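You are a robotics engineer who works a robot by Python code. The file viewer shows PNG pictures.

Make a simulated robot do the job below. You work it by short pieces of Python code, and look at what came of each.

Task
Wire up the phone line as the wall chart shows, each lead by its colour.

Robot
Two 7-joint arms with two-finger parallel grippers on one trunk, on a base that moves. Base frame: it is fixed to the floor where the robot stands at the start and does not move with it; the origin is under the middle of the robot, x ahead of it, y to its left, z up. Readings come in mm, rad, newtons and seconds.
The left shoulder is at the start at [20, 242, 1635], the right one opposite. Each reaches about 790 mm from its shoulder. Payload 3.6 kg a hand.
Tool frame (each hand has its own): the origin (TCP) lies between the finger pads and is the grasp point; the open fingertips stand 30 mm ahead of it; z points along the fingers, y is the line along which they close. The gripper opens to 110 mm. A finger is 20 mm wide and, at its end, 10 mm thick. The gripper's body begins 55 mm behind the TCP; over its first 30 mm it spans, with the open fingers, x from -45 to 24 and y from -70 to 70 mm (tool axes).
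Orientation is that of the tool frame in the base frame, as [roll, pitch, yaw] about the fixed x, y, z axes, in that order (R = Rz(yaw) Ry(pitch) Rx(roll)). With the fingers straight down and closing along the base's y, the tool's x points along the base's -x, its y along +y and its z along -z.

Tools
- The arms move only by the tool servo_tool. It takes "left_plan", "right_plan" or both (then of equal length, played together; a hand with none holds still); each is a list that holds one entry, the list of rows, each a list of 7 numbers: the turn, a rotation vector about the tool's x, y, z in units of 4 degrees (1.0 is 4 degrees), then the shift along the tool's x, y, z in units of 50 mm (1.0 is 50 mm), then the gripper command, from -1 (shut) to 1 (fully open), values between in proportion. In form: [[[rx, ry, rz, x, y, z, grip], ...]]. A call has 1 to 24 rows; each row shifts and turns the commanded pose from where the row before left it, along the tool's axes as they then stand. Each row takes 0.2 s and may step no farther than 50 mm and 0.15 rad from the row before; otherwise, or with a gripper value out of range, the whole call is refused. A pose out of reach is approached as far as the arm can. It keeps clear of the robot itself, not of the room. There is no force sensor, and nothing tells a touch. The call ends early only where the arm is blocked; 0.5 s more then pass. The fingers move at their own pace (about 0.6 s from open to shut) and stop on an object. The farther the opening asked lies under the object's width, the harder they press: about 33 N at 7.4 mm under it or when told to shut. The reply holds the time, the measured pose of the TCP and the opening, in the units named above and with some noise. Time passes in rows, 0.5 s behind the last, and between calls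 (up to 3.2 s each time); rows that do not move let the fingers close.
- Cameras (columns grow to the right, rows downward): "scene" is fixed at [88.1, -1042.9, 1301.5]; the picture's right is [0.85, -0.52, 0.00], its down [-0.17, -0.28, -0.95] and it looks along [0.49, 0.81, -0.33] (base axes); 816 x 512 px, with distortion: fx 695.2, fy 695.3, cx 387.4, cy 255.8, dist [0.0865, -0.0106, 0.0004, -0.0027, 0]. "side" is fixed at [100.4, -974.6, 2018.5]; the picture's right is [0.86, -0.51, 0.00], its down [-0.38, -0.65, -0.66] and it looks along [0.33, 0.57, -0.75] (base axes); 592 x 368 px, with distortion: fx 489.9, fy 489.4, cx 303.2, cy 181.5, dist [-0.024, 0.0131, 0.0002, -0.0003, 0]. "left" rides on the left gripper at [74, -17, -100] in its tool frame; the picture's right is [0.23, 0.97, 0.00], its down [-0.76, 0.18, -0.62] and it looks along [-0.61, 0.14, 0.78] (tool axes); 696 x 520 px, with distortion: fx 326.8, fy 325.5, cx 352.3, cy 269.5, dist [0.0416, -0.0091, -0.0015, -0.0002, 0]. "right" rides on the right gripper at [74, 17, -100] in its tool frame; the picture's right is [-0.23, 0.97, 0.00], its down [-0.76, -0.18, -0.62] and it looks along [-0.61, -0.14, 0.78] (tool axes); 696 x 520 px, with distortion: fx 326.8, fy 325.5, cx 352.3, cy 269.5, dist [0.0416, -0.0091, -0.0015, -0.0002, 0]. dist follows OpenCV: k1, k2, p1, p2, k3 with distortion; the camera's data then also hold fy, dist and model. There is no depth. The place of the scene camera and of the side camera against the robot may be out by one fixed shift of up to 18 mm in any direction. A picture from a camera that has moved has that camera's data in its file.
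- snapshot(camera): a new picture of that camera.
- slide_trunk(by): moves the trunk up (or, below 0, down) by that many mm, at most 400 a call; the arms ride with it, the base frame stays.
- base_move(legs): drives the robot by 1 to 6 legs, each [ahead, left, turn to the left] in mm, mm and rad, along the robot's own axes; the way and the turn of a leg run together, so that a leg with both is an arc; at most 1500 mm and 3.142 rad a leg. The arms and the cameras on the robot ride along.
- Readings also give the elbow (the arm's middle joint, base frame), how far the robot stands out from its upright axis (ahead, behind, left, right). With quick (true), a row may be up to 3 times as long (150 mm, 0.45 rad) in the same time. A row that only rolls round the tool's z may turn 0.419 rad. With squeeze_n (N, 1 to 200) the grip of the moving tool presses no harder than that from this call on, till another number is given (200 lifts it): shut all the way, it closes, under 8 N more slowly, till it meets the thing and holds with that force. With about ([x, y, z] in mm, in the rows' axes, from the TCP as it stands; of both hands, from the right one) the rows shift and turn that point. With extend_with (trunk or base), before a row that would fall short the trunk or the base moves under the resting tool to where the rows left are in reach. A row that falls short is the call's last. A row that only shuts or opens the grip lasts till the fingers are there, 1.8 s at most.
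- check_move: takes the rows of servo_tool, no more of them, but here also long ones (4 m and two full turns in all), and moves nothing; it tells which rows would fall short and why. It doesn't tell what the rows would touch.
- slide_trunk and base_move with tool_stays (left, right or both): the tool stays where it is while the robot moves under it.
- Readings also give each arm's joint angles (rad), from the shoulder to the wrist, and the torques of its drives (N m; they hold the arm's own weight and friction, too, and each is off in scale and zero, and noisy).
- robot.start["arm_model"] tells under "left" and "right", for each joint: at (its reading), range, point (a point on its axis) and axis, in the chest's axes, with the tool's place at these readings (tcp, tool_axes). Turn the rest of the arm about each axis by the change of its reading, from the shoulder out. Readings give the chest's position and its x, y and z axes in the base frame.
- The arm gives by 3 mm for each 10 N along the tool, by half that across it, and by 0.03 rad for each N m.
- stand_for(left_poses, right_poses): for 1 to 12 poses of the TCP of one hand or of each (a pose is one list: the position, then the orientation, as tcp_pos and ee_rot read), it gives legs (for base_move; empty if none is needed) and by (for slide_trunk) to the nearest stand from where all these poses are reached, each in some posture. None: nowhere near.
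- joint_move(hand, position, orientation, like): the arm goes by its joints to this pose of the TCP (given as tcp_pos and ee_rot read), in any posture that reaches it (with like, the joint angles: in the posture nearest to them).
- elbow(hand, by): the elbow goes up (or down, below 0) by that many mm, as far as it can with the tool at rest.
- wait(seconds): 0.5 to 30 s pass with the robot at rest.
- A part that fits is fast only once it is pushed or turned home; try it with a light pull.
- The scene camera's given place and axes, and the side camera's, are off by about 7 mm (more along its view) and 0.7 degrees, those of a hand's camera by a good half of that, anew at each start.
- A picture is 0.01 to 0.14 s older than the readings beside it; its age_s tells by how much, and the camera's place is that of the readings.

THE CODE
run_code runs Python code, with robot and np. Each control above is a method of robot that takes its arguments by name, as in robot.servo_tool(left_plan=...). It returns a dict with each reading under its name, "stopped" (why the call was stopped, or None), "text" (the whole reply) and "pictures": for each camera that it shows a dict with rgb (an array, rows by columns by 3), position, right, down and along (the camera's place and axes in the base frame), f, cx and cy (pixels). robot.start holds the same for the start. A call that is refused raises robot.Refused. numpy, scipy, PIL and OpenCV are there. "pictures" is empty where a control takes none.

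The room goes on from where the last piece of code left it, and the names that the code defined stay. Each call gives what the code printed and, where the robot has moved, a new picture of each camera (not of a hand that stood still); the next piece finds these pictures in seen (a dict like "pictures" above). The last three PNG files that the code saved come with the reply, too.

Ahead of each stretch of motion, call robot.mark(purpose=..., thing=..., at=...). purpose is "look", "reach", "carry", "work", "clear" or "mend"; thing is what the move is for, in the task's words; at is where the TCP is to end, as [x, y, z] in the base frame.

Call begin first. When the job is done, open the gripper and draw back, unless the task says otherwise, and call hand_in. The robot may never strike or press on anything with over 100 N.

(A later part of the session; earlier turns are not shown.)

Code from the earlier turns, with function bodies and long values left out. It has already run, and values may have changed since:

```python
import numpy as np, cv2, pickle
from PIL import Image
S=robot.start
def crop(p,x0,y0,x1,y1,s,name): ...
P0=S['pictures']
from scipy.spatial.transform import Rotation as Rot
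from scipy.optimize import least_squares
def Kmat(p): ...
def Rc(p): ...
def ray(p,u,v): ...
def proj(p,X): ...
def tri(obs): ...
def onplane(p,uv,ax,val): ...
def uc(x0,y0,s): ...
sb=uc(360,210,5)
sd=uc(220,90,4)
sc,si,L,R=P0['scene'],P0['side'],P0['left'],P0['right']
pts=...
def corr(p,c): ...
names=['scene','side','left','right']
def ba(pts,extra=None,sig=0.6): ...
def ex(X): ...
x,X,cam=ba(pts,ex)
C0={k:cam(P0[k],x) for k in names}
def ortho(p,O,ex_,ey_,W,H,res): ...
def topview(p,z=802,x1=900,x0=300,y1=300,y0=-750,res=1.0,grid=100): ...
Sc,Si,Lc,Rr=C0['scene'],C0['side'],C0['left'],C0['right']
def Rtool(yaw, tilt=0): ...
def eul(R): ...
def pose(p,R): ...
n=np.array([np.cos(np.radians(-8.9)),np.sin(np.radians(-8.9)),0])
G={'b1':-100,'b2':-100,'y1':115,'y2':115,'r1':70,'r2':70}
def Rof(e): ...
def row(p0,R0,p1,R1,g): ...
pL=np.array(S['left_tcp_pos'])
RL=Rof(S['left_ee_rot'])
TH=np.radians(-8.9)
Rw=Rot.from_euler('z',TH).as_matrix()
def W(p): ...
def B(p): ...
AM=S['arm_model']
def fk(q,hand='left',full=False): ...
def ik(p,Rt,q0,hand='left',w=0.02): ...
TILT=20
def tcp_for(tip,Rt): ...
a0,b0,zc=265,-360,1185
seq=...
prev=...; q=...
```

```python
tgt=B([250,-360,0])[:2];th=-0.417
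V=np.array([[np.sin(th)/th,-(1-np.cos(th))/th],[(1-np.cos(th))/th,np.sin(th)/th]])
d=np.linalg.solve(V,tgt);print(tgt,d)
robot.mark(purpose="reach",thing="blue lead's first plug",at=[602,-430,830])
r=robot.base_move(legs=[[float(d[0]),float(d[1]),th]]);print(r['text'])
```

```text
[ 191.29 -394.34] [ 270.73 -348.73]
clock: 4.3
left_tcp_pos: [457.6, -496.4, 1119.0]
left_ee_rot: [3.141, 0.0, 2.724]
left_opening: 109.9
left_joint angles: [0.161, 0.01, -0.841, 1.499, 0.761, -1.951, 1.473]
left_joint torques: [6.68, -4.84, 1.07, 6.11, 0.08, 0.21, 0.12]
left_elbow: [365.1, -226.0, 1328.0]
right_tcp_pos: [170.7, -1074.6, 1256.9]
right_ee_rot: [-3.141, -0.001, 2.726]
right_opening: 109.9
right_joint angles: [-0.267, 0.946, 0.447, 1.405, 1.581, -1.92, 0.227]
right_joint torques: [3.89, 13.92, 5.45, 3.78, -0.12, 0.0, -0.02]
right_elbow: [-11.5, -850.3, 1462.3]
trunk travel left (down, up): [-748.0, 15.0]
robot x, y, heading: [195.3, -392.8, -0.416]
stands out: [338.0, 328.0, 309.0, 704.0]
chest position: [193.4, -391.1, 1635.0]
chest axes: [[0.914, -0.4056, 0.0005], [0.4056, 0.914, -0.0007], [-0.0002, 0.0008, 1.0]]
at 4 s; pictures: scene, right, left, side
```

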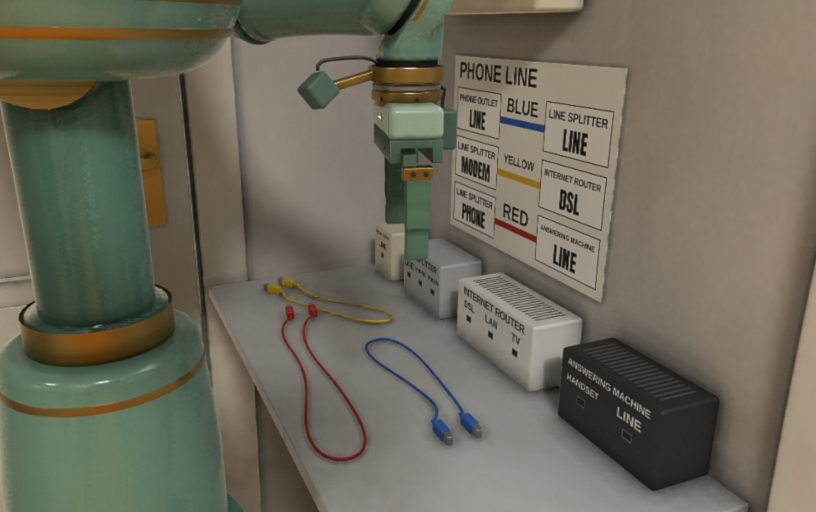

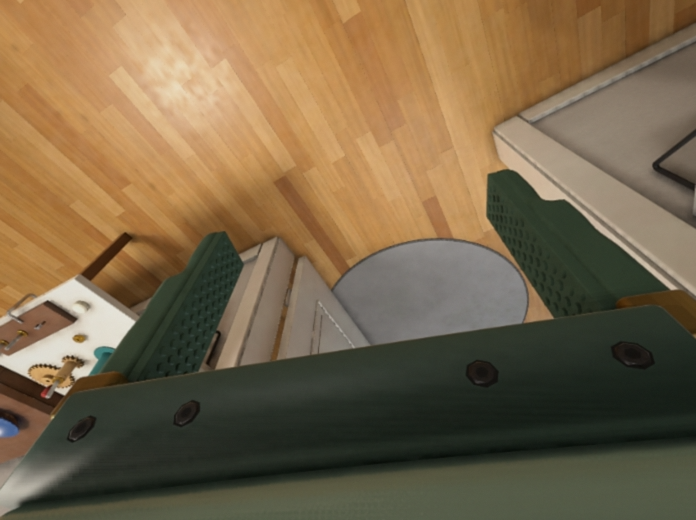

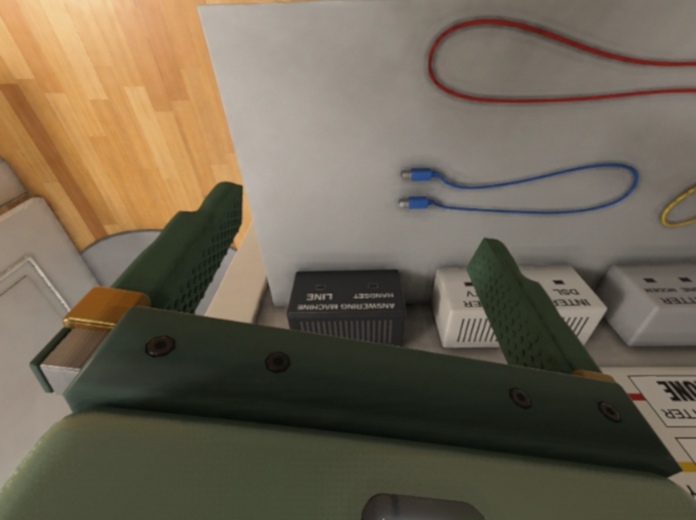

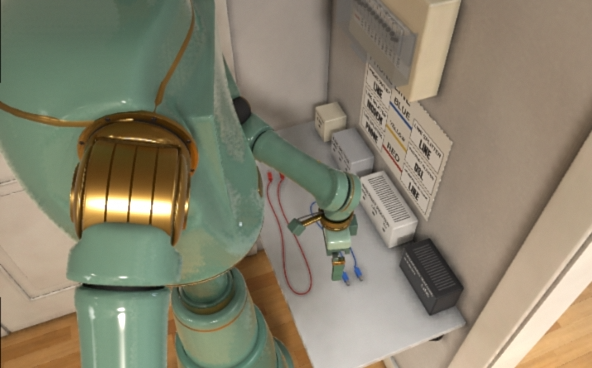

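```python
PICS={}
def keep(name,p):
    q=dict(p);q['name']='left';PICS[name]=q;pickle.dump(PICS,open('PICS.pkl','wb'));return q
keep('s0',P0['left']);keep('s1',seen['left'])
r=robot.slide_trunk(by=-400,tool_stays='left');print(r['text'])
```

```text
clock: 5.9
left_tcp_pos: [458.8, -497.6, 1119.3]
left_ee_rot: [3.141, 0.0, 2.724]
left_opening: 109.9
left_joint angles: [0.112, -0.045, -0.749, 1.693, 0.866, -2.271, 1.581]
left_joint torques: [7.12, -5.12, 0.39, 5.59, 0.02, 0.19, 0.13]
left_elbow: [344.9, -234.6, 1272.5]
left hand out of reach, approached as far as the arm can: row 1
right_tcp_pos: [170.6, -1076.2, 1197.4]
right_ee_rot: [-3.141, -0.001, 2.726]
right_opening: 109.9
right_joint angles: [-0.265, 0.944, 0.445, 1.401, 1.578, -1.916, 0.223]
right_joint torques: [5.29, 13.46, 5.36, 3.34, -0.12, 0.1, -0.05]
right_elbow: [-9.5, -847.6, 1403.8]
trunk travel left (down, up): [-689.0, 74.0]
robot x, y, heading: [195.2, -392.6, -0.416]
stands out: [337.0, 328.0, 304.0, 705.0]
chest position: [194.1, -391.6, 1577.0]
chest axes: [[0.9141, -0.4055, -0.0016], [0.4055, 0.9141, 0.0001], [0.0014, -0.0007, 1.0]]
at 6 s; pictures: scene, right, side
```

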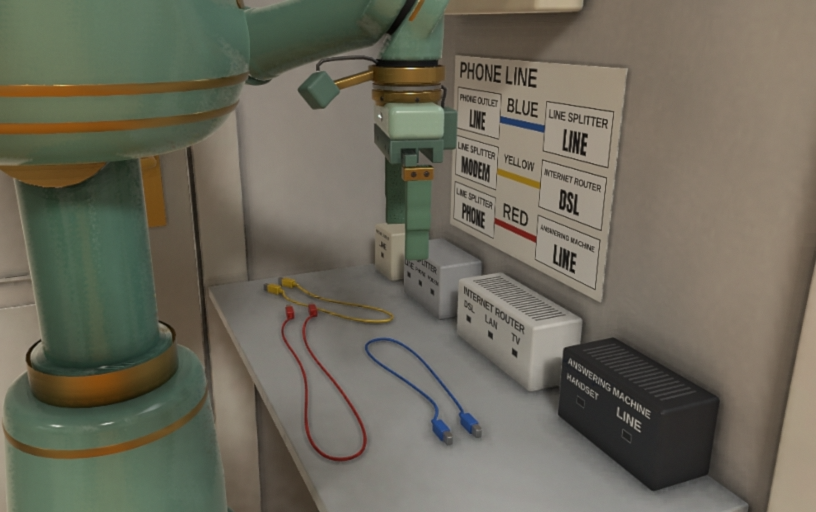

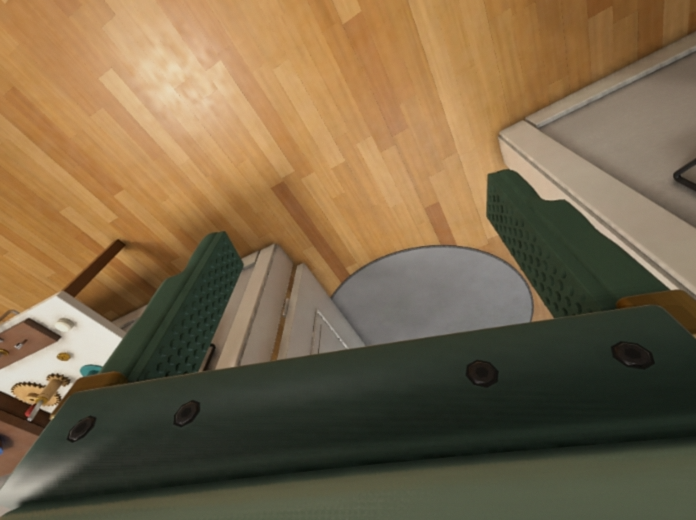

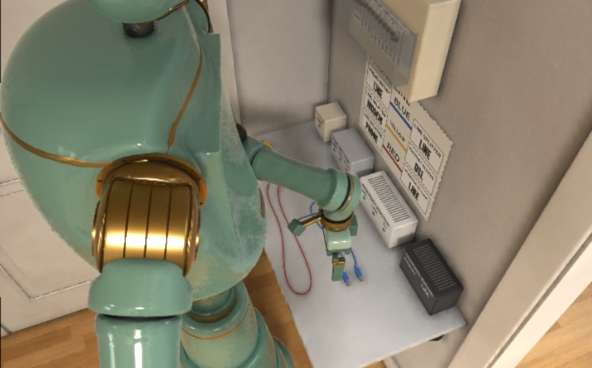

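```python
r=robot.slide_trunk(by=-190);print(r['text'])
```

```text
clock: 8.7
left_tcp_pos: [456.9, -497.1, 928.5]
left_ee_rot: [3.141, 0.0, 2.724]
left_opening: 109.9
left_joint angles: [0.108, -0.049, -0.75, 1.728, 0.855, -2.293, 1.592]
left_joint torques: [6.75, -5.23, 0.18, 5.59, 0.0, 0.18, 0.1]
left_elbow: [346.2, -232.6, 1075.2]
right_tcp_pos: [169.2, -1075.0, 1006.7]
right_ee_rot: [-3.141, -0.001, 2.726]
right_opening: 109.9
right_joint angles: [-0.517, 1.185, 0.356, 1.433, 1.73, -1.571, 0.195]
right_joint torques: [4.14, 12.48, 6.49, 1.47, -0.17, 0.09, -0.09]
right_elbow: [-26.8, -877.2, 1279.4]
trunk travel left (down, up): [-499.0, 264.0]
robot x, y, heading: [195.2, -392.6, -0.416]
stands out: [337.0, 328.0, 304.0, 705.0]
chest position: [201.9, -396.5, 1385.0]
chest axes: [[0.9137, -0.4053, -0.0282], [0.4055, 0.9141, 0.0002], [0.0257, -0.0116, 0.9996]]
at 9 s; pictures: scene, right, left, side
```

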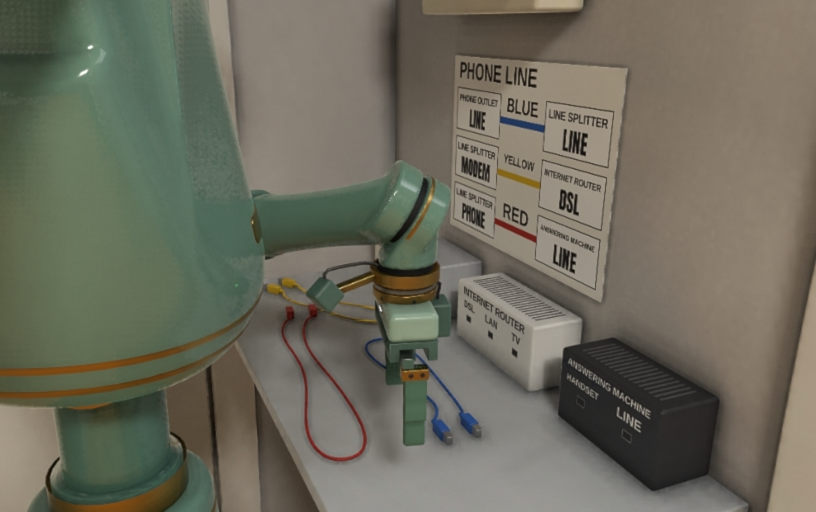

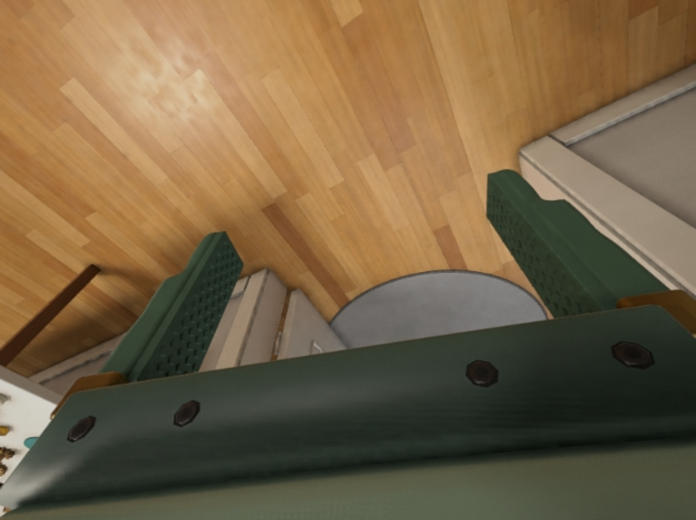

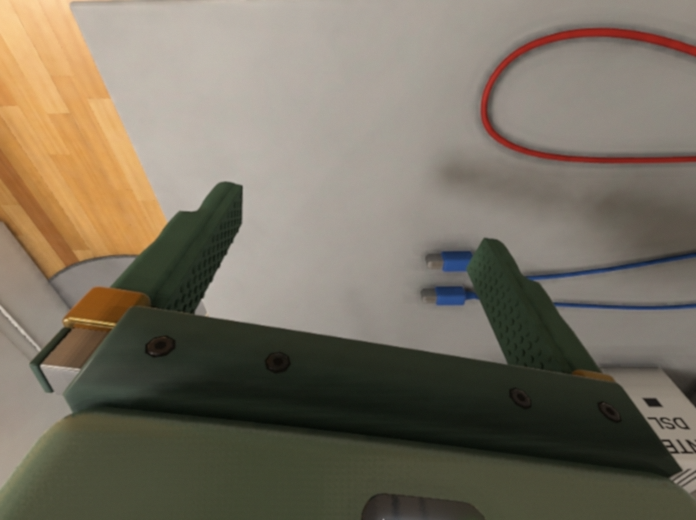

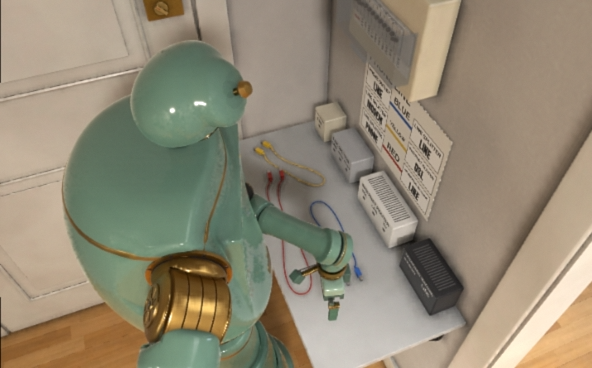

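```python
keep('s2',seen['left'])
def avgsnap(cam='left',N=4):
    ps=[robot.snapshot(camera=cam) for i in range(N)]
    pp=[r['pictures'][cam] for r in ps];q=dict(pp[-1])
    q['rgb']=np.mean([p['rgb'] for p in pp],0).round().astype('uint8')
    for k in('position','right','down','along'):q[k]=np.mean([p[k] for p in pp],0)
    return q,ps
q_,ps=avgsnap()
print(ps[0]['text']);print([ (r['pictures']['left']['position'],r['pictures']['left']['along']*100) for r in ps])
keep('s2',q_)
crop(PICS['s2'],410,235,510,325,10,'a.png')
crop(PICS['s1'],380,150,480,225,10,'b.png')
crop(PICS['s1'],280,250,696,330,3,'c.png')
```

```text
taken
[(array([ 383.8, -483.9, 1029.9]), array([ 61.22, -11.65, -78.21])), (array([ 383.8, -483.9, 1029.9]), array([ 61.22, -11.65, -78.21])), (array([ 383.8, -483.9, 1029.9]), array([ 61.22, -11.65, -78.21])), (array([ 383.8, -483.9, 1029.9]), array([ 61.22, -11.65, -78.21]))]
at 9 s; pictures: a.png, b.png, c.png
```

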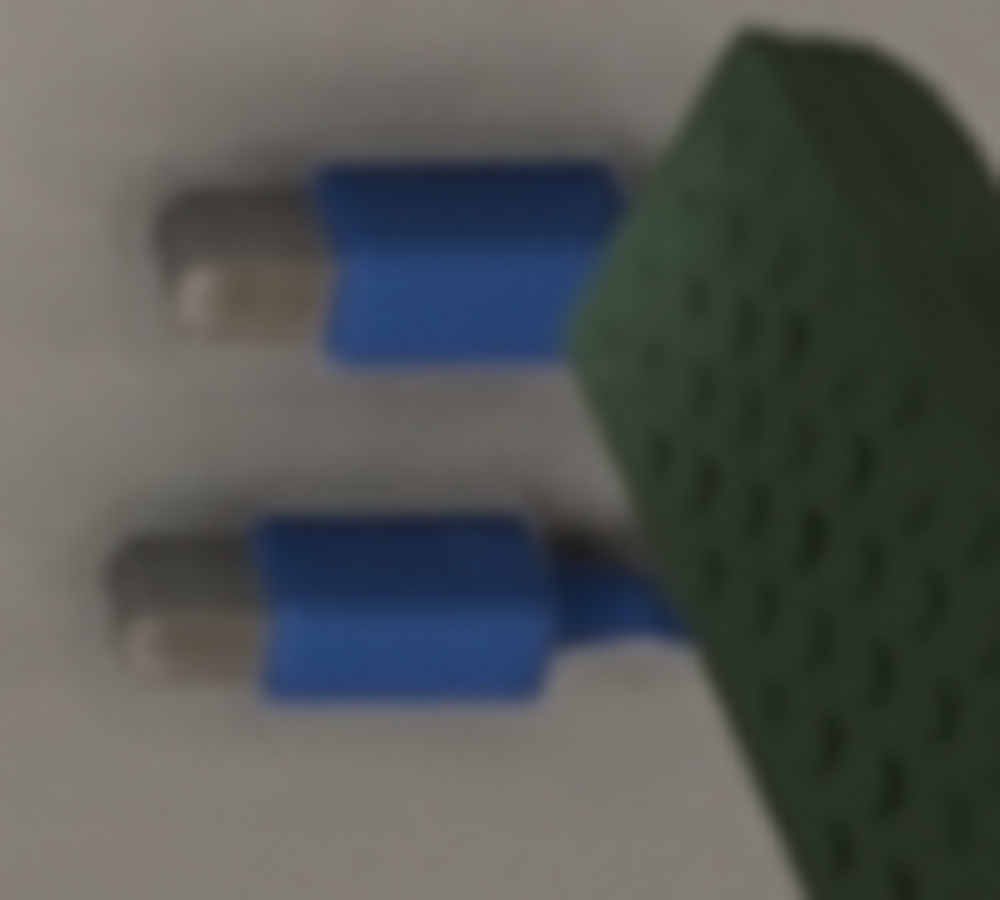

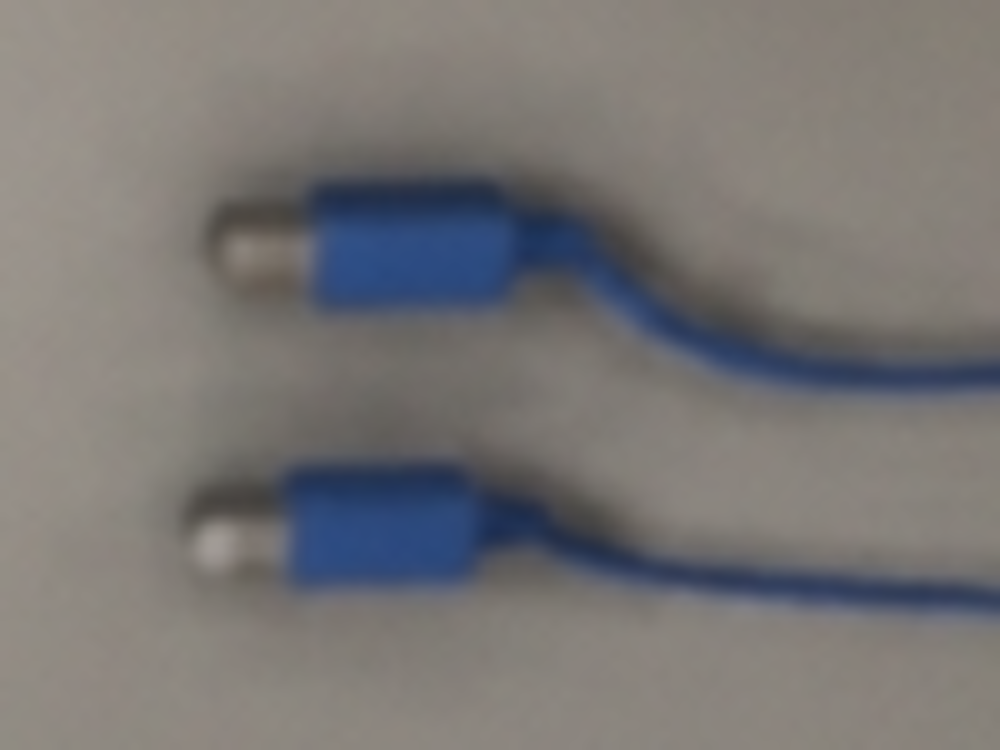

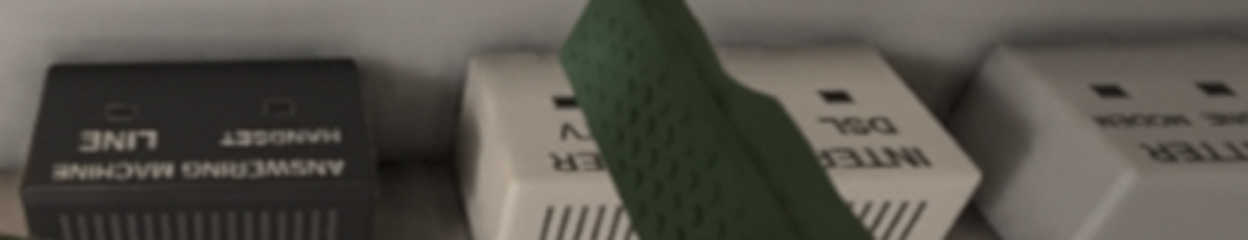

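```python
print(ps[0].keys())
LOG=[(S['left_tcp_pos'],S['left_ee_rot'],PICS['s0']),([457.6, -496.4, 1119.0],[3.141, 0.0, 2.724],PICS['s1']),([456.9, -497.1, 928.5],[3.141, 0.0, 2.724],PICS['s2'])]
for t,e,p in LOG:
    Rt=Rof(e);print(Rt.T@(p['position']-np.array(t)),np.round((Rt.T@Rc(p)).T.ravel(),4).tolist())
s1,s2=PICS['s1'],PICS['s2']
a2=uc(410,235,10);a1=uc(380,150,10);c1=uc(280,250,3)
pts['b1']+=[(s1,a1(410,246))];pts['b2']+=[(s1,a1(383,526)),(s2,a2(402,606))]
pts['AL']+=[(s1,c1(121,111))];pts['HS']+=[(s1,c1(279,106))];pts['DSL']+=[(s1,c1(836,97)),(s2,(652.5,402))]
pts['spM']+=[(s1,c1(1108,91))];pts['spP']+=[(s1,c1(1214,88))]
x,X,cam=ba(pts,ex)
print(x[:24].reshape(4,6),x[24:27])
for k in X:print(k,X[k],W(X[k]),[np.round(proj(cam(p,x),X[k])-uv,1).tolist() for p,uv in pts[k]])
c2=cam(s2,x)
for nm,uv,z in[('top near front',a2(268,606),813),('top near back',a2(555,604),813),('top far front',a2(262,700),813),('top far back',a2(540,700),813),('bot near front',a2(250,515),799),('bot near back',a2(530,513),799),('tip top',a2(128,650),811)]:
    print(nm,W(onplane(c2,uv,2,z)))
```

```text
dict_keys(['stopped', 'text', 'taken', 'pictures'])
[ 74.41 -17.6  -99.61] [0.2264, 0.974, -0.0, -0.7616, 0.177, -0.6235, -0.6073, 0.1412, 0.7819]
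[ 73.45 -18.09 -99.71] [0.2281, 0.9736, 0.0009, -0.7619, 0.1791, -0.6225, -0.6062, 0.1413, 0.7826]
[  72.17  -17.52 -101.41] [0.2267, 0.974, -0.0001, -0.7618, 0.1772, -0.6231, -0.6068, 0.1413, 0.7822]
[[ 2.63  0.58  8.04  0.41  0.74  0.5 ]
 [-1.52 -0.14 -1.15 -0.08 -0.   -0.09]
 [-1.38 -0.45 -4.89  0.1  -0.16 -0.36]
 [ 1.52 -0.05  1.19  0.14  0.07  0.23]] [ 7.14  2.94 -3.16]
y1 [576.37 129.62 812.94] [549.37 217.23 812.94] [[0.3, 0.0], [0.1, -0.1], [0.2, -0.4]]
y2 [613.44 145.77 812.73] [583.5  238.92 812.73] [[-0.1, 0.1], [0.3, 0.2], [0.1, 0.1]]
r1 [553.77   9.84 812.37] [545.58  95.39 812.37] [[-0.4, 0.3], [0.1, -0.4], [-0.2, 0.3]]
r2 [591.81  -2.72 812.37] [585.11  88.87 812.37] [[-0.3, 0.3], [0.0, -0.6], [-0.2, 0.2]]
b1 [ 559.56 -429.32  811.82] [ 619.24 -337.58  811.82] [[0.2, 0.0], [0.1, -0.1], [-0.4, -0.1], [0.8, -0.0]]
b2 [ 597.73 -436.25  812.86] [ 658.03 -338.52  812.86] [[-0.2, -0.1], [-0.2, 0.3], [-0.0, 0.3], [0.3, 0.2], [-0.1, -0.2], [-0.2, 0.0]]
b1tip [ 552.83 -452.64  812.71] [ 616.2  -361.66  812.71] [[0.2, 0.1], [-0.5, 0.5], [0.5, 0.2]]
b2tip [ 592.91 -459.2   812.51] [ 656.81 -361.94  812.51] [[0.2, -0.1], [-0.2, 0.4], [0.2, -0.1]]
out [802.49 101.98 846.99] [777.05 224.91 846.99] [[-0.0, 0.0], [0.0, -0.0]]
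spL [780.96 -26.   848.47] [775.58  95.14 848.47] [[-0.0, 0.0], [0.1, 0.0]]
spP [772.73 -74.97 849.36] [775.03  45.48 849.36] [[-0.1, 0.1], [0.1, 0.1], [0.0, 0.1]]
spM [ 765.36 -122.5   849.88] [775.1   -2.62 849.88] [[0.0, 0.0], [-0.0, 0.0], [0.0, 0.0]]
DSL [ 746.98 -246.36  849.53] [ 776.1  -127.83  849.53] [[0.2, -0.4], [-0.4, -0.2], [-0.1, -0.0], [-0.1, -0.1]]
LAN [ 738.5  -308.93  847.71] [ 777.41 -190.96  847.71] [[0.0, -0.0], [-0.0, -0.0]]
TV [ 729.29 -372.39  847.87] [ 778.12 -255.08  847.87] [[-0.0, -0.0], [-0.1, -0.6], [-0.3, -0.1]]
HS [ 707.42 -515.85  847.41] [ 778.71 -400.2   847.41] [[-0.2, 0.2], [-0.2, -0.1], [0.0, 0.5]]
AL [ 695.16 -595.44  847.59] [ 778.91 -480.72  847.59] [[0.1, -0.0], [0.2, -0.1], [-0.1, -0.0]]
cornerFL [482.58 227.93 803.54] [441.5  299.85 803.54] [[0.4, -0.9], [0.0, 0.7], [0.1, -0.3]]
cornerBR [ 759.14 -702.38  803.9 ] [ 858.67 -576.48  803.9 ] [[-0.1, 0.1], [0.4, -0.2], [-0.1, -0.1]]
top near front [ 657.58 -350.52  813.  ]
top near back [ 657.96 -324.6   813.  ]
top far front [ 669.66 -349.54  813.  ]
top far back [ 670.25 -323.76  813.  ]
bot near front [ 658.82 -349.33  799.  ]
bot near back [ 659.23 -323.03  799.  ]
tip top [ 664.79 -362.16  811.  ]
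at 9 s; pictures: none, as the robot has not moved
```

```python
RM=np.array([[0.2265,0.9740,0],[-0.7617,0.1771,-0.6233],[-0.6071,0.1412,0.7820]]).T
U,_,V_=np.linalg.svd(RM);RM=U@V_
PM=np.array([74,-17.3,-100.])
def toolcam(p,c=np.zeros(6)):
    q=dict(p);q['position']=PM;q['right'],q['down'],q['along']=RM.T;return corr(q,c)
def toolpose(p):
    Rt=Rc(p)@RM.T;return np.array(p['position'])-Rt@PM,Rt
def overlay(p,box,s,polys,name,gain=1.0,ret=False):
    x0,y0,x1,y1=box
    im=cv2.resize(p['rgb'][y0:y1,x0:x1],None,fx=s,fy=s,interpolation=cv2.INTER_CUBIC)
    im=np.clip(im.astype(float)*gain,0,255).astype('uint8')
    for uv,col in polys:
        uv=np.atleast_2d(uv);q=((uv-[x0,y0]+.5)*s-.5)
        if len(q)==1:cv2.drawMarker(im,tuple(int(round(a)) for a in q[0]),col,0,11)
        else:cv2.polylines(im,[np.round(q*16).astype('int32')],False,col,1,cv2.LINE_AA,4)
    if ret:return im
    Image.fromarray(im).save(name)
tc=toolcam(s2)
def fing(y): return np.array([[10,y,-20],[10,y,30],[-10,y,30],[-10,y,-20]])
i1=overlay(s2,(160,170,260,320),7,[(proj(tc,fing(-55)),(255,0,0))],None,1.8,True)
i2=overlay(s2,(455,225,555,375),7,[(proj(tc,fing(55)),(255,0,0))],None,1.8,True)
Image.fromarray(np.hstack([i1,i2])).save('a.png')
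```

```text
at 9 s; pictures: a.png
```

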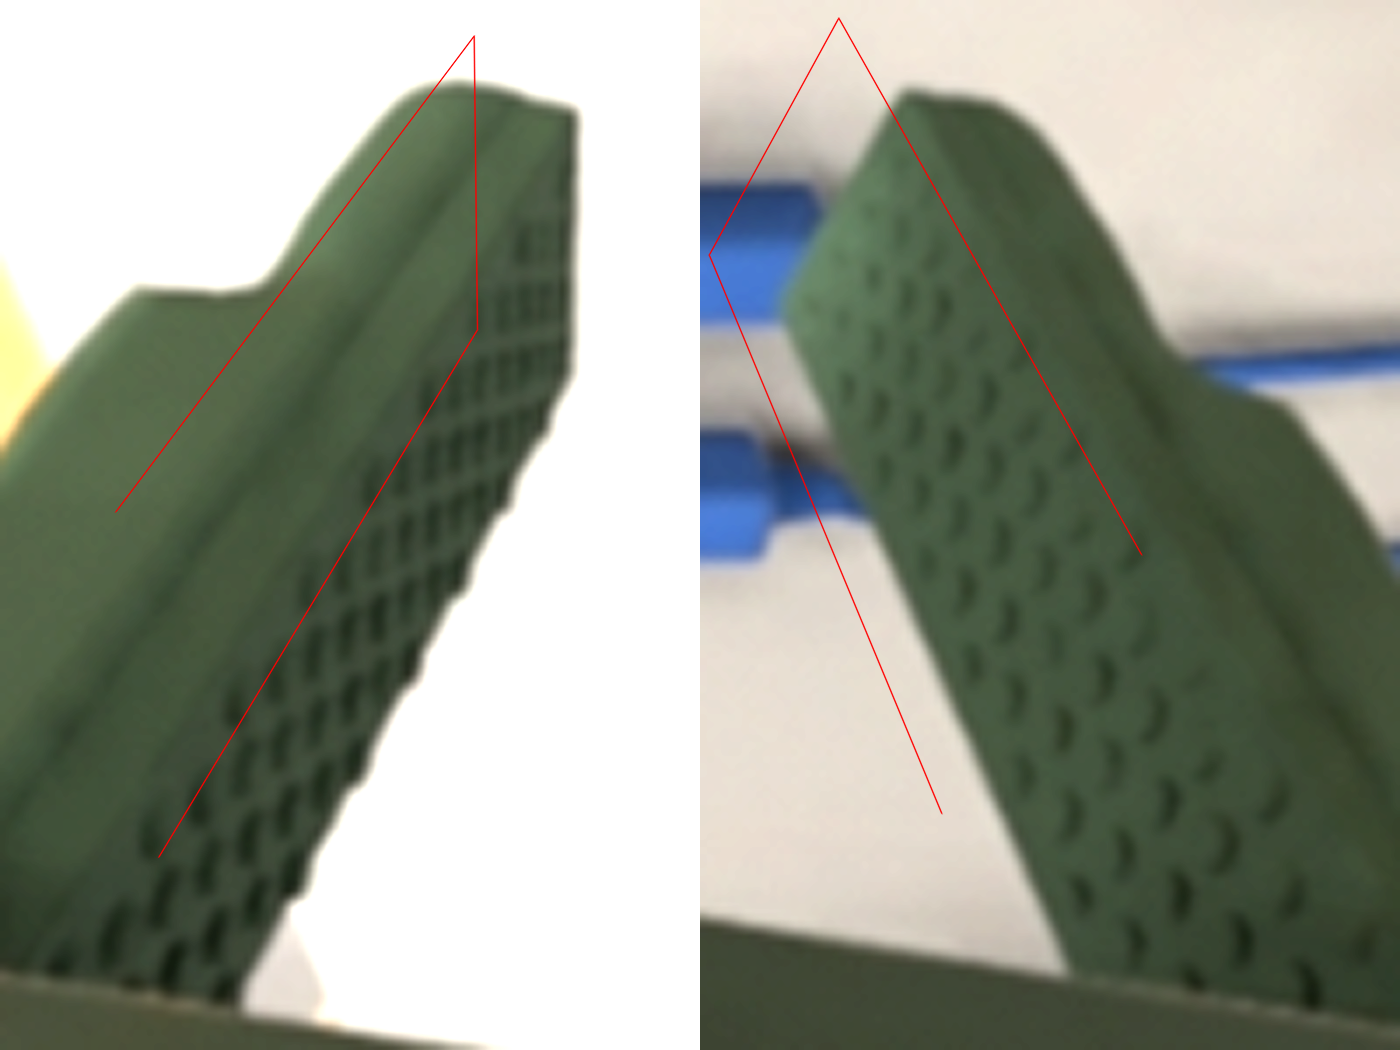

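```python
fa=uc(160,170,7);fb=uc(455,225,7)
FL=[((1,-55),fa(579,108)),((-1,-55),fa(574,372)),((1,55),fb(205,88)),((-1,55),fb(82,312))]
i1=overlay(R,(165,222,265,322),7,[],None,1.8,True);i2=overlay(R,(470,160,570,260),7,[],None,1.8,True)
Image.fromarray(np.hstack([i1,i2])).save('a.png')
def ba(pts,extra=None,sig=0.6,FR=None):
    keys=list(pts)
    x0=np.concatenate([np.zeros(27),[10.]]+[tri(pts[k])[0] for k in keys])
    def cam(p,x):
        i=names.index(p['name']);q=corr(p,x[6*i:6*i+6])
        if i<2:q['position']=q['position']+x[24:27]
        return q
    def f(x):
        r=[]
        for i in range(4):
            s=[6,6,10,.6,.6,.6] if i<2 else [4,4,6,.4,.4,.4]
            r+=list(x[6*i:6*i+6]/s)
        r+=list(x[24:27]/8)+[(x[27]-10)/.7]
        tc=toolcam(s2,x[12:18])
        for (sx,yy),uv in FL:r+=list((proj(tc,[sx*x[27],yy,30])-uv)/.6)
        X={k:x[28+3*j:31+3*j] for j,k in enumerate(keys)}
        for k in keys:
            for p,uv in pts[k]: r+=list((proj(cam(p,x),X[k])-uv)/sig)
        if extra:r+=list(extra(X))
        return np.array(r)
    s=least_squares(f,x0,loss='soft_l1');x=s.x
    return x,{k:x[28+3*j:31+3*j] for j,k in enumerate(keys)},cam
x,X,cam=ba(pts,ex)
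print(x[:24].reshape(4,6),x[24:28])
tc=toolcam(s2,x[12:18]);print([np.round(proj(tc,[sx*x[27],yy,30])-uv,1) for (sx,yy),uv in FL],tc['position'])
for k in X:print(k,X[k],W(X[k]),[np.round(proj(cam(p,x),X[k])-uv,1).tolist() for p,uv in pts[k]])
```

```text
[[ 4.94  1.5   9.65  0.32  0.74  0.67]
 [-2.37  0.16  0.79 -0.16  0.1  -0.02]
 [-4.69 -2.81 -1.73  0.27 -0.22 -0.33]
 [ 1.01 -0.87  4.53  0.38 -0.15  0.28]] [ 4.97  1.45 -5.37  9.41]
[array([0. , 0.2]), array([-0.1,  0.7]), array([ 0.2, -0.2]), array([-0.2, -1.3])] [ 76.13 -22.61 -99.6 ]
y1 [575.47 125.25 808.8 ] [549.17 212.77 808.8 ] [[0.2, 0.0], [0.1, -0.2], [0.1, -0.4]]
y2 [612.44 141.27 808.54] [583.21 234.32 808.54] [[-0.1, 0.1], [0.3, 0.2], [0.1, 0.1]]
r1 [552.83   5.78 808.26] [545.28  91.24 808.26] [[-0.4, 0.3], [0.1, -0.5], [-0.2, 0.3]]
r2 [590.78  -6.82 808.21] [584.72  84.66 808.21] [[-0.3, 0.2], [0.1, -0.6], [-0.2, 0.2]]
b1 [ 557.98 -432.68  807.82] [ 618.21 -341.15  807.82] [[0.2, 0.0], [0.2, -0.1], [-0.3, -0.4], [0.9, 0.1]]
b2 [ 596.13 -439.75  808.77] [ 656.99 -342.22  808.77] [[-0.1, -0.1], [-0.1, 0.3], [-0.1, 0.3], [0.3, -0.1], [-0.1, -0.0], [-0.1, -0.0]]
b1tip [ 551.41 -455.84  808.61] [ 615.29 -365.04  808.61] [[0.2, 0.1], [-0.4, 0.4], [0.4, 0.2]]
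b2tip [ 591.3  -462.53  808.39] [ 655.74 -365.48  808.39] [[0.2, -0.1], [-0.1, 0.3], [0.2, -0.1]]
out [801.75  98.13 841.76] [776.92 220.98 841.76] [[0.0, -0.0], [-0.0, 0.0]]
spL [780.09 -29.66 843.31] [775.29  91.38 843.31] [[-0.0, 0.0], [0.1, 0.0]]
spP [771.83 -78.45 844.14] [774.67  41.9  844.14] [[-0.1, 0.1], [0.0, 0.1], [0.0, 0.1]]
spM [ 764.34 -126.05  844.74] [774.64  -6.28 844.74] [[0.0, 0.0], [-0.0, 0.1], [0.0, 0.0]]
DSL [ 745.53 -250.3   844.79] [ 775.28 -131.94  844.79] [[0.2, -0.4], [-0.4, -0.1], [-0.2, 0.0], [0.0, -0.2]]
LAN [ 737.24 -312.34  842.77] [ 776.68 -194.52  842.77] [[0.0, -0.0], [-0.0, -0.0]]
TV [ 727.41 -376.33  843.39] [ 776.88 -259.26  843.39] [[0.0, -0.0], [-0.1, -0.4], [-0.3, -0.2]]
HS [ 705.39 -519.4   843.  ] [ 777.26 -404.02  843.  ] [[-0.2, 0.2], [-0.2, -0.1], [0.0, 0.6]]
AL [ 692.99 -598.83  843.28] [ 777.3  -484.41  843.28] [[0.1, -0.0], [0.1, -0.1], [-0.1, -0.0]]
cornerFL [482.03 223.55 799.36] [441.64 295.44 799.36] [[0.4, -0.7], [0.0, 0.6], [0.2, -0.3]]
cornerBR [ 756.46 -705.65  799.61] [ 856.53 -580.13  799.61] [[-0.1, 0.1], [0.2, -0.2], [-0.1, -0.0]]
at 9 s; pictures: a.png
```

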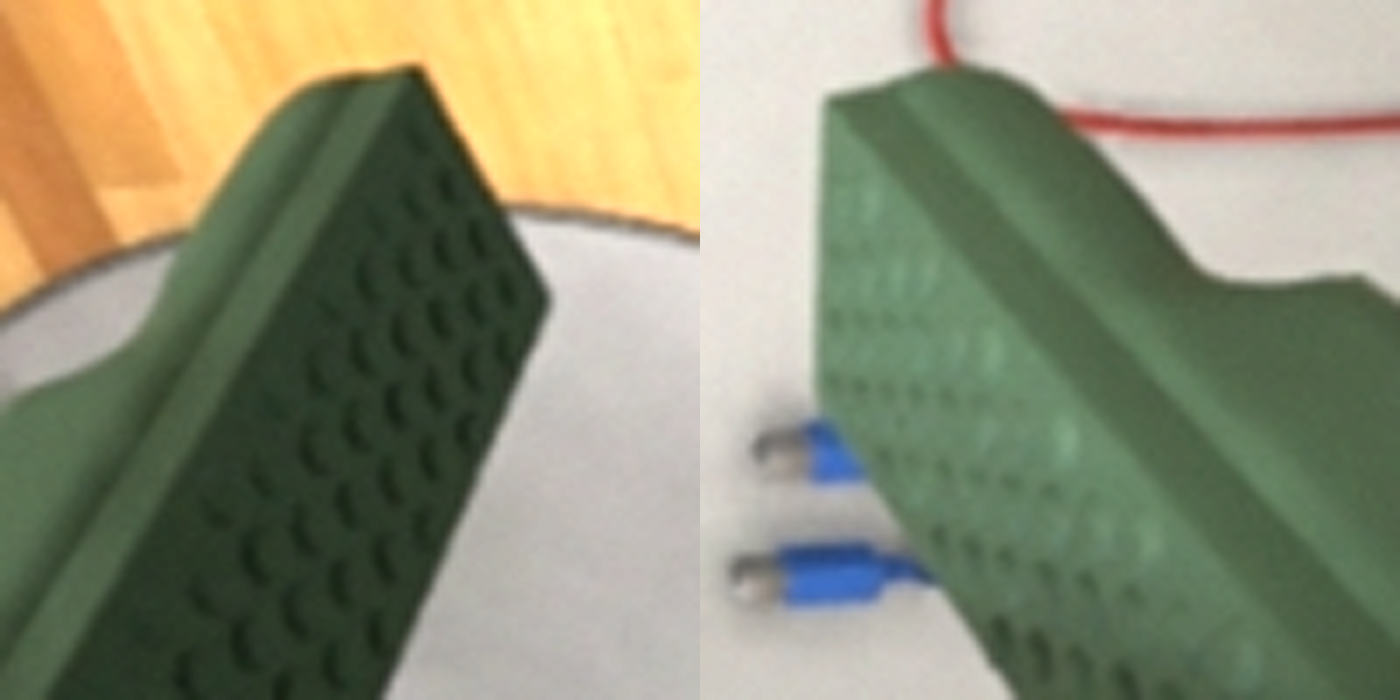

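```python
CM=x[12:18].copy()
C0={k:cam(P0[k],x) for k in names};XF=x.copy()
def lc(p): return corr(p,CM)
def gcmd(mm): return float(np.clip(mm/55-1,-1,1))
def Rt_w(yaw_w,tilt=None,roll=0):
    return Rtool(yaw_w-8.9,TILT if tilt is None else tilt)
def here():
    p=robot.snapshot(camera='left')['pictures']['left'];return toolpose(p)
from scipy.interpolate import PchipInterpolator
from scipy.spatial.transform import Slerp
def plan(p0,R0,wps,g0,g1=None,vmax=40,wmax=0.125,nmin=2,gfrac=(0,1),ease=True):
    # wps: list of (tcp position, R); smooth path through them
    Ps=np.array([p0]+[w[0] for w in wps],float);Rs=Rot.from_matrix([R0]+[w[1] for w in wps])
    seg=[max(np.linalg.norm(Ps[i+1]-Ps[i])/vmax,(Rs[i].inv()*Rs[i+1]).magnitude()/wmax,1e-3) for i in range(len(wps))]
    T=np.r_[0,np.cumsum(seg)];fp=PchipInterpolator(T,Ps);sl=Slerp(T,Rs)
    N=max(nmin,int(np.ceil(T[-1]))+(1 if ease else 0))
    if g1 is None:g1=g0
    while True:
        wts=np.ones(N)
        if ease and N>=3:wts[0]=.55;wts[-1]=.45
        if ease and N>=6:wts[1]=.9;wts[-2]=.8
        ts=np.clip(np.cumsum(wts)/wts.sum()*T[-1],0,T[-1]);rows=[];p,Rr_=np.array(p0,float),R0
        for i,t in enumerate(ts):
            p1=fp(t);R1=sl(t).as_matrix()
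            gf=np.clip(((i+1)/N-gfrac[0])/(gfrac[1]-gfrac[0]),0,1)
            rows.append(row(p,Rr_,p1,R1,gcmd(g0+(g1-g0)*gf)));p,Rr_=p1,R1
        A=np.array(rows)
        if np.linalg.norm(A[:,3:6],axis=1).max()<.98 and np.linalg.norm(A[:,:3],axis=1).max()*np.radians(4)<.147:return rows
        N+=1
GR=110;RD=[]
def run(rows,**kw):
    global LAST
    for i in range(0,len(rows),24):
        r=robot.servo_tool(left_plan=[rows[i:i+24]],**kw);LAST=r
        bad=[l for l in r['text'].split('\n') if 'reach' in l or 'block' in l or 'short' in l]
        if r['stopped'] or bad:print('!!',r['stopped'],bad);break
    return r
def tipw(p,Rt): return W(np.array(p)+30*Rt[:,2])
def ypr(Rt):
    M=Rw.T@Rt@np.diag([-1.,1,-1]);e=Rot.from_matrix(M).as_euler('ZYX',degrees=True);return np.array([e[0],-e[1],e[2]])
def status(r=None):
    r=r or LAST;p,Rt=here();RD.append((r['left_tcp_pos'],r['left_ee_rot'],p,Rt))
    print('t',r['clock'],'tip(w)',tipw(p,Rt),'ypr',ypr(Rt),'| read-cam',Rt.T@(np.array(r['left_tcp_pos'])-p),'open',r['left_opening'])
    print('  q',r['left_joint angles'],'elbow',W(r['left_elbow']),'chest',r['chest position'],'tq',r['left_joint torques'])
    return p,Rt
def wp(tip_w,yaw,tilt=None):
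    Rt=Rt_w(yaw,tilt);return (B(tip_w)-30*Rt[:,2],Rt)
def go(wps,g=None,check=False,kw={},**k):
    global GR
    p,Rt=here();rows=plan(p,Rt,wps,GR,g,**k)
    if check:
        print(len(rows),robot.check_move(left_plan=[rows[:24]])['text']);return
    r=run(rows,**kw)
    if g is not None:GR=g
    return status(r)
print(s1['position'],s2['position'],toolpose(s1)[0],toolpose(s2)[0])
w=wp([657,-322,852],-91)
go([w],32,check=True)
robot.mark(purpose="reach",thing="blue lead's first plug",at=[float(a) for a in wp([657,-340,805],-91)[0]])
go([w],32)
```

```text
[ 383.1 -483.2 1218.7] [ 383.8 -483.9 1029.9] [ 457.69 -497.29 1118.63] [ 458.46 -498.01  929.89]
12 every row is in reach
t 11.4 tip(w) [ 656.34 -321.51  851.02] ypr [-90.75  19.94  -0.03] | read-cam [-0.15 -0.6   0.19] open 31.6
  q [0.365, 0.541, -0.862, 1.562, 1.206, -1.332, -0.302] elbow [ 485.02  -21.83 1128.  ] chest [202.3, -396.5, 1385.0] tq [9.3, 2.52, 4.42, 4.59, 0.22, 0.44, 0.13]
at 11 s; pictures: scene, left, side
```

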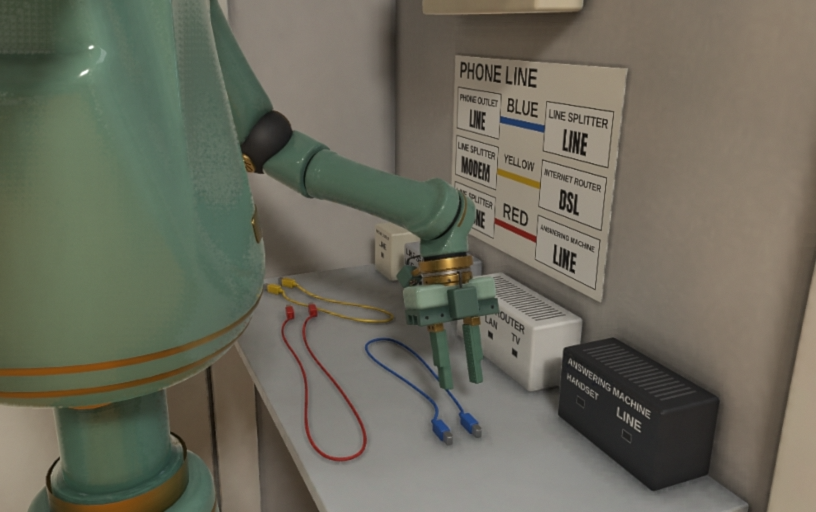

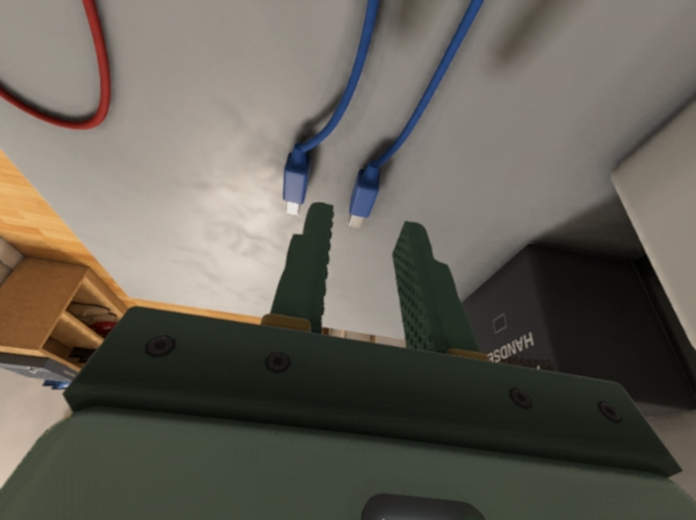

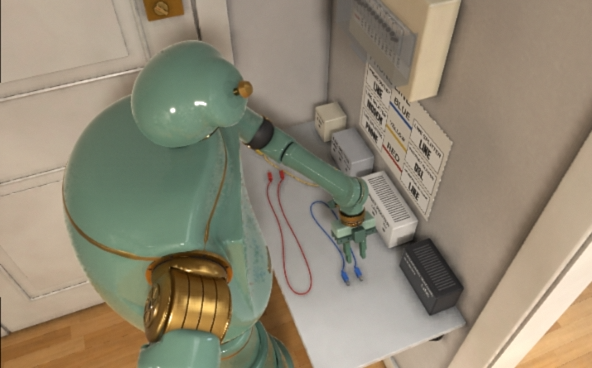

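```python
keep('s3',avgsnap()[0])
LAST=robot.slide_trunk(by=-110,tool_stays='left');print(LAST['text'])
status()
s4=keep('s4',avgsnap()[0])
print(s4['position'],PICS['s3']['position'])
crop(s4,270,135,440,275,7,'a.png')
```

```text
clock: 13.7
left_tcp_pos: [600.3, -409.5, 879.3]
left_ee_rot: [3.14, 0.347, 1.403]
left_opening: 31.6
left_joint angles: [0.485, 0.693, -0.841, 1.962, 1.391, -1.627, 0.051]
left_joint torques: [8.77, 3.49, 4.88, 4.21, 0.12, 0.48, 0.12]
left_elbow: [518.8, -72.0, 1051.0]
right_tcp_pos: [171.1, -1077.7, 897.2]
right_ee_rot: [3.14, -0.001, 2.722]
right_opening: 109.9
right_joint angles: [-0.649, 1.203, 0.468, 1.48, 1.751, -1.499, 0.175]
right_joint torques: [3.3, 11.73, 5.88, 0.8, -0.07, 0.07, -0.03]
right_elbow: [-21.3, -885.0, 1180.8]
trunk travel left (down, up): [-389.0, 374.0]
robot x, y, heading: [195.2, -392.6, -0.416]
stands out: [435.0, 328.0, 500.0, 705.0]
chest position: [219.8, -403.8, 1274.5]
chest axes: [[0.9112, -0.4042, -0.0798], [0.4055, 0.9141, 0.0001], [0.0729, -0.0325, 0.9968]]
t 13.7 tip(w) [ 657.06 -322.4   850.9 ] ypr [-90.7   19.91   0.13] | read-cam [ 0.38 -0.69 -0.34] open 31.6
  q [0.485, 0.693, -0.841, 1.962, 1.391, -1.627, 0.051] elbow [ 523.69    9.13 1051.  ] chest [219.8, -403.8, 1274.5] tq [8.77, 3.49, 4.88, 4.21, 0.12, 0.48, 0.12]
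[ 600.9 -305.   947.9] [ 600.8 -304.   948. ]
at 14 s; pictures: scene, right, side, a.png
```

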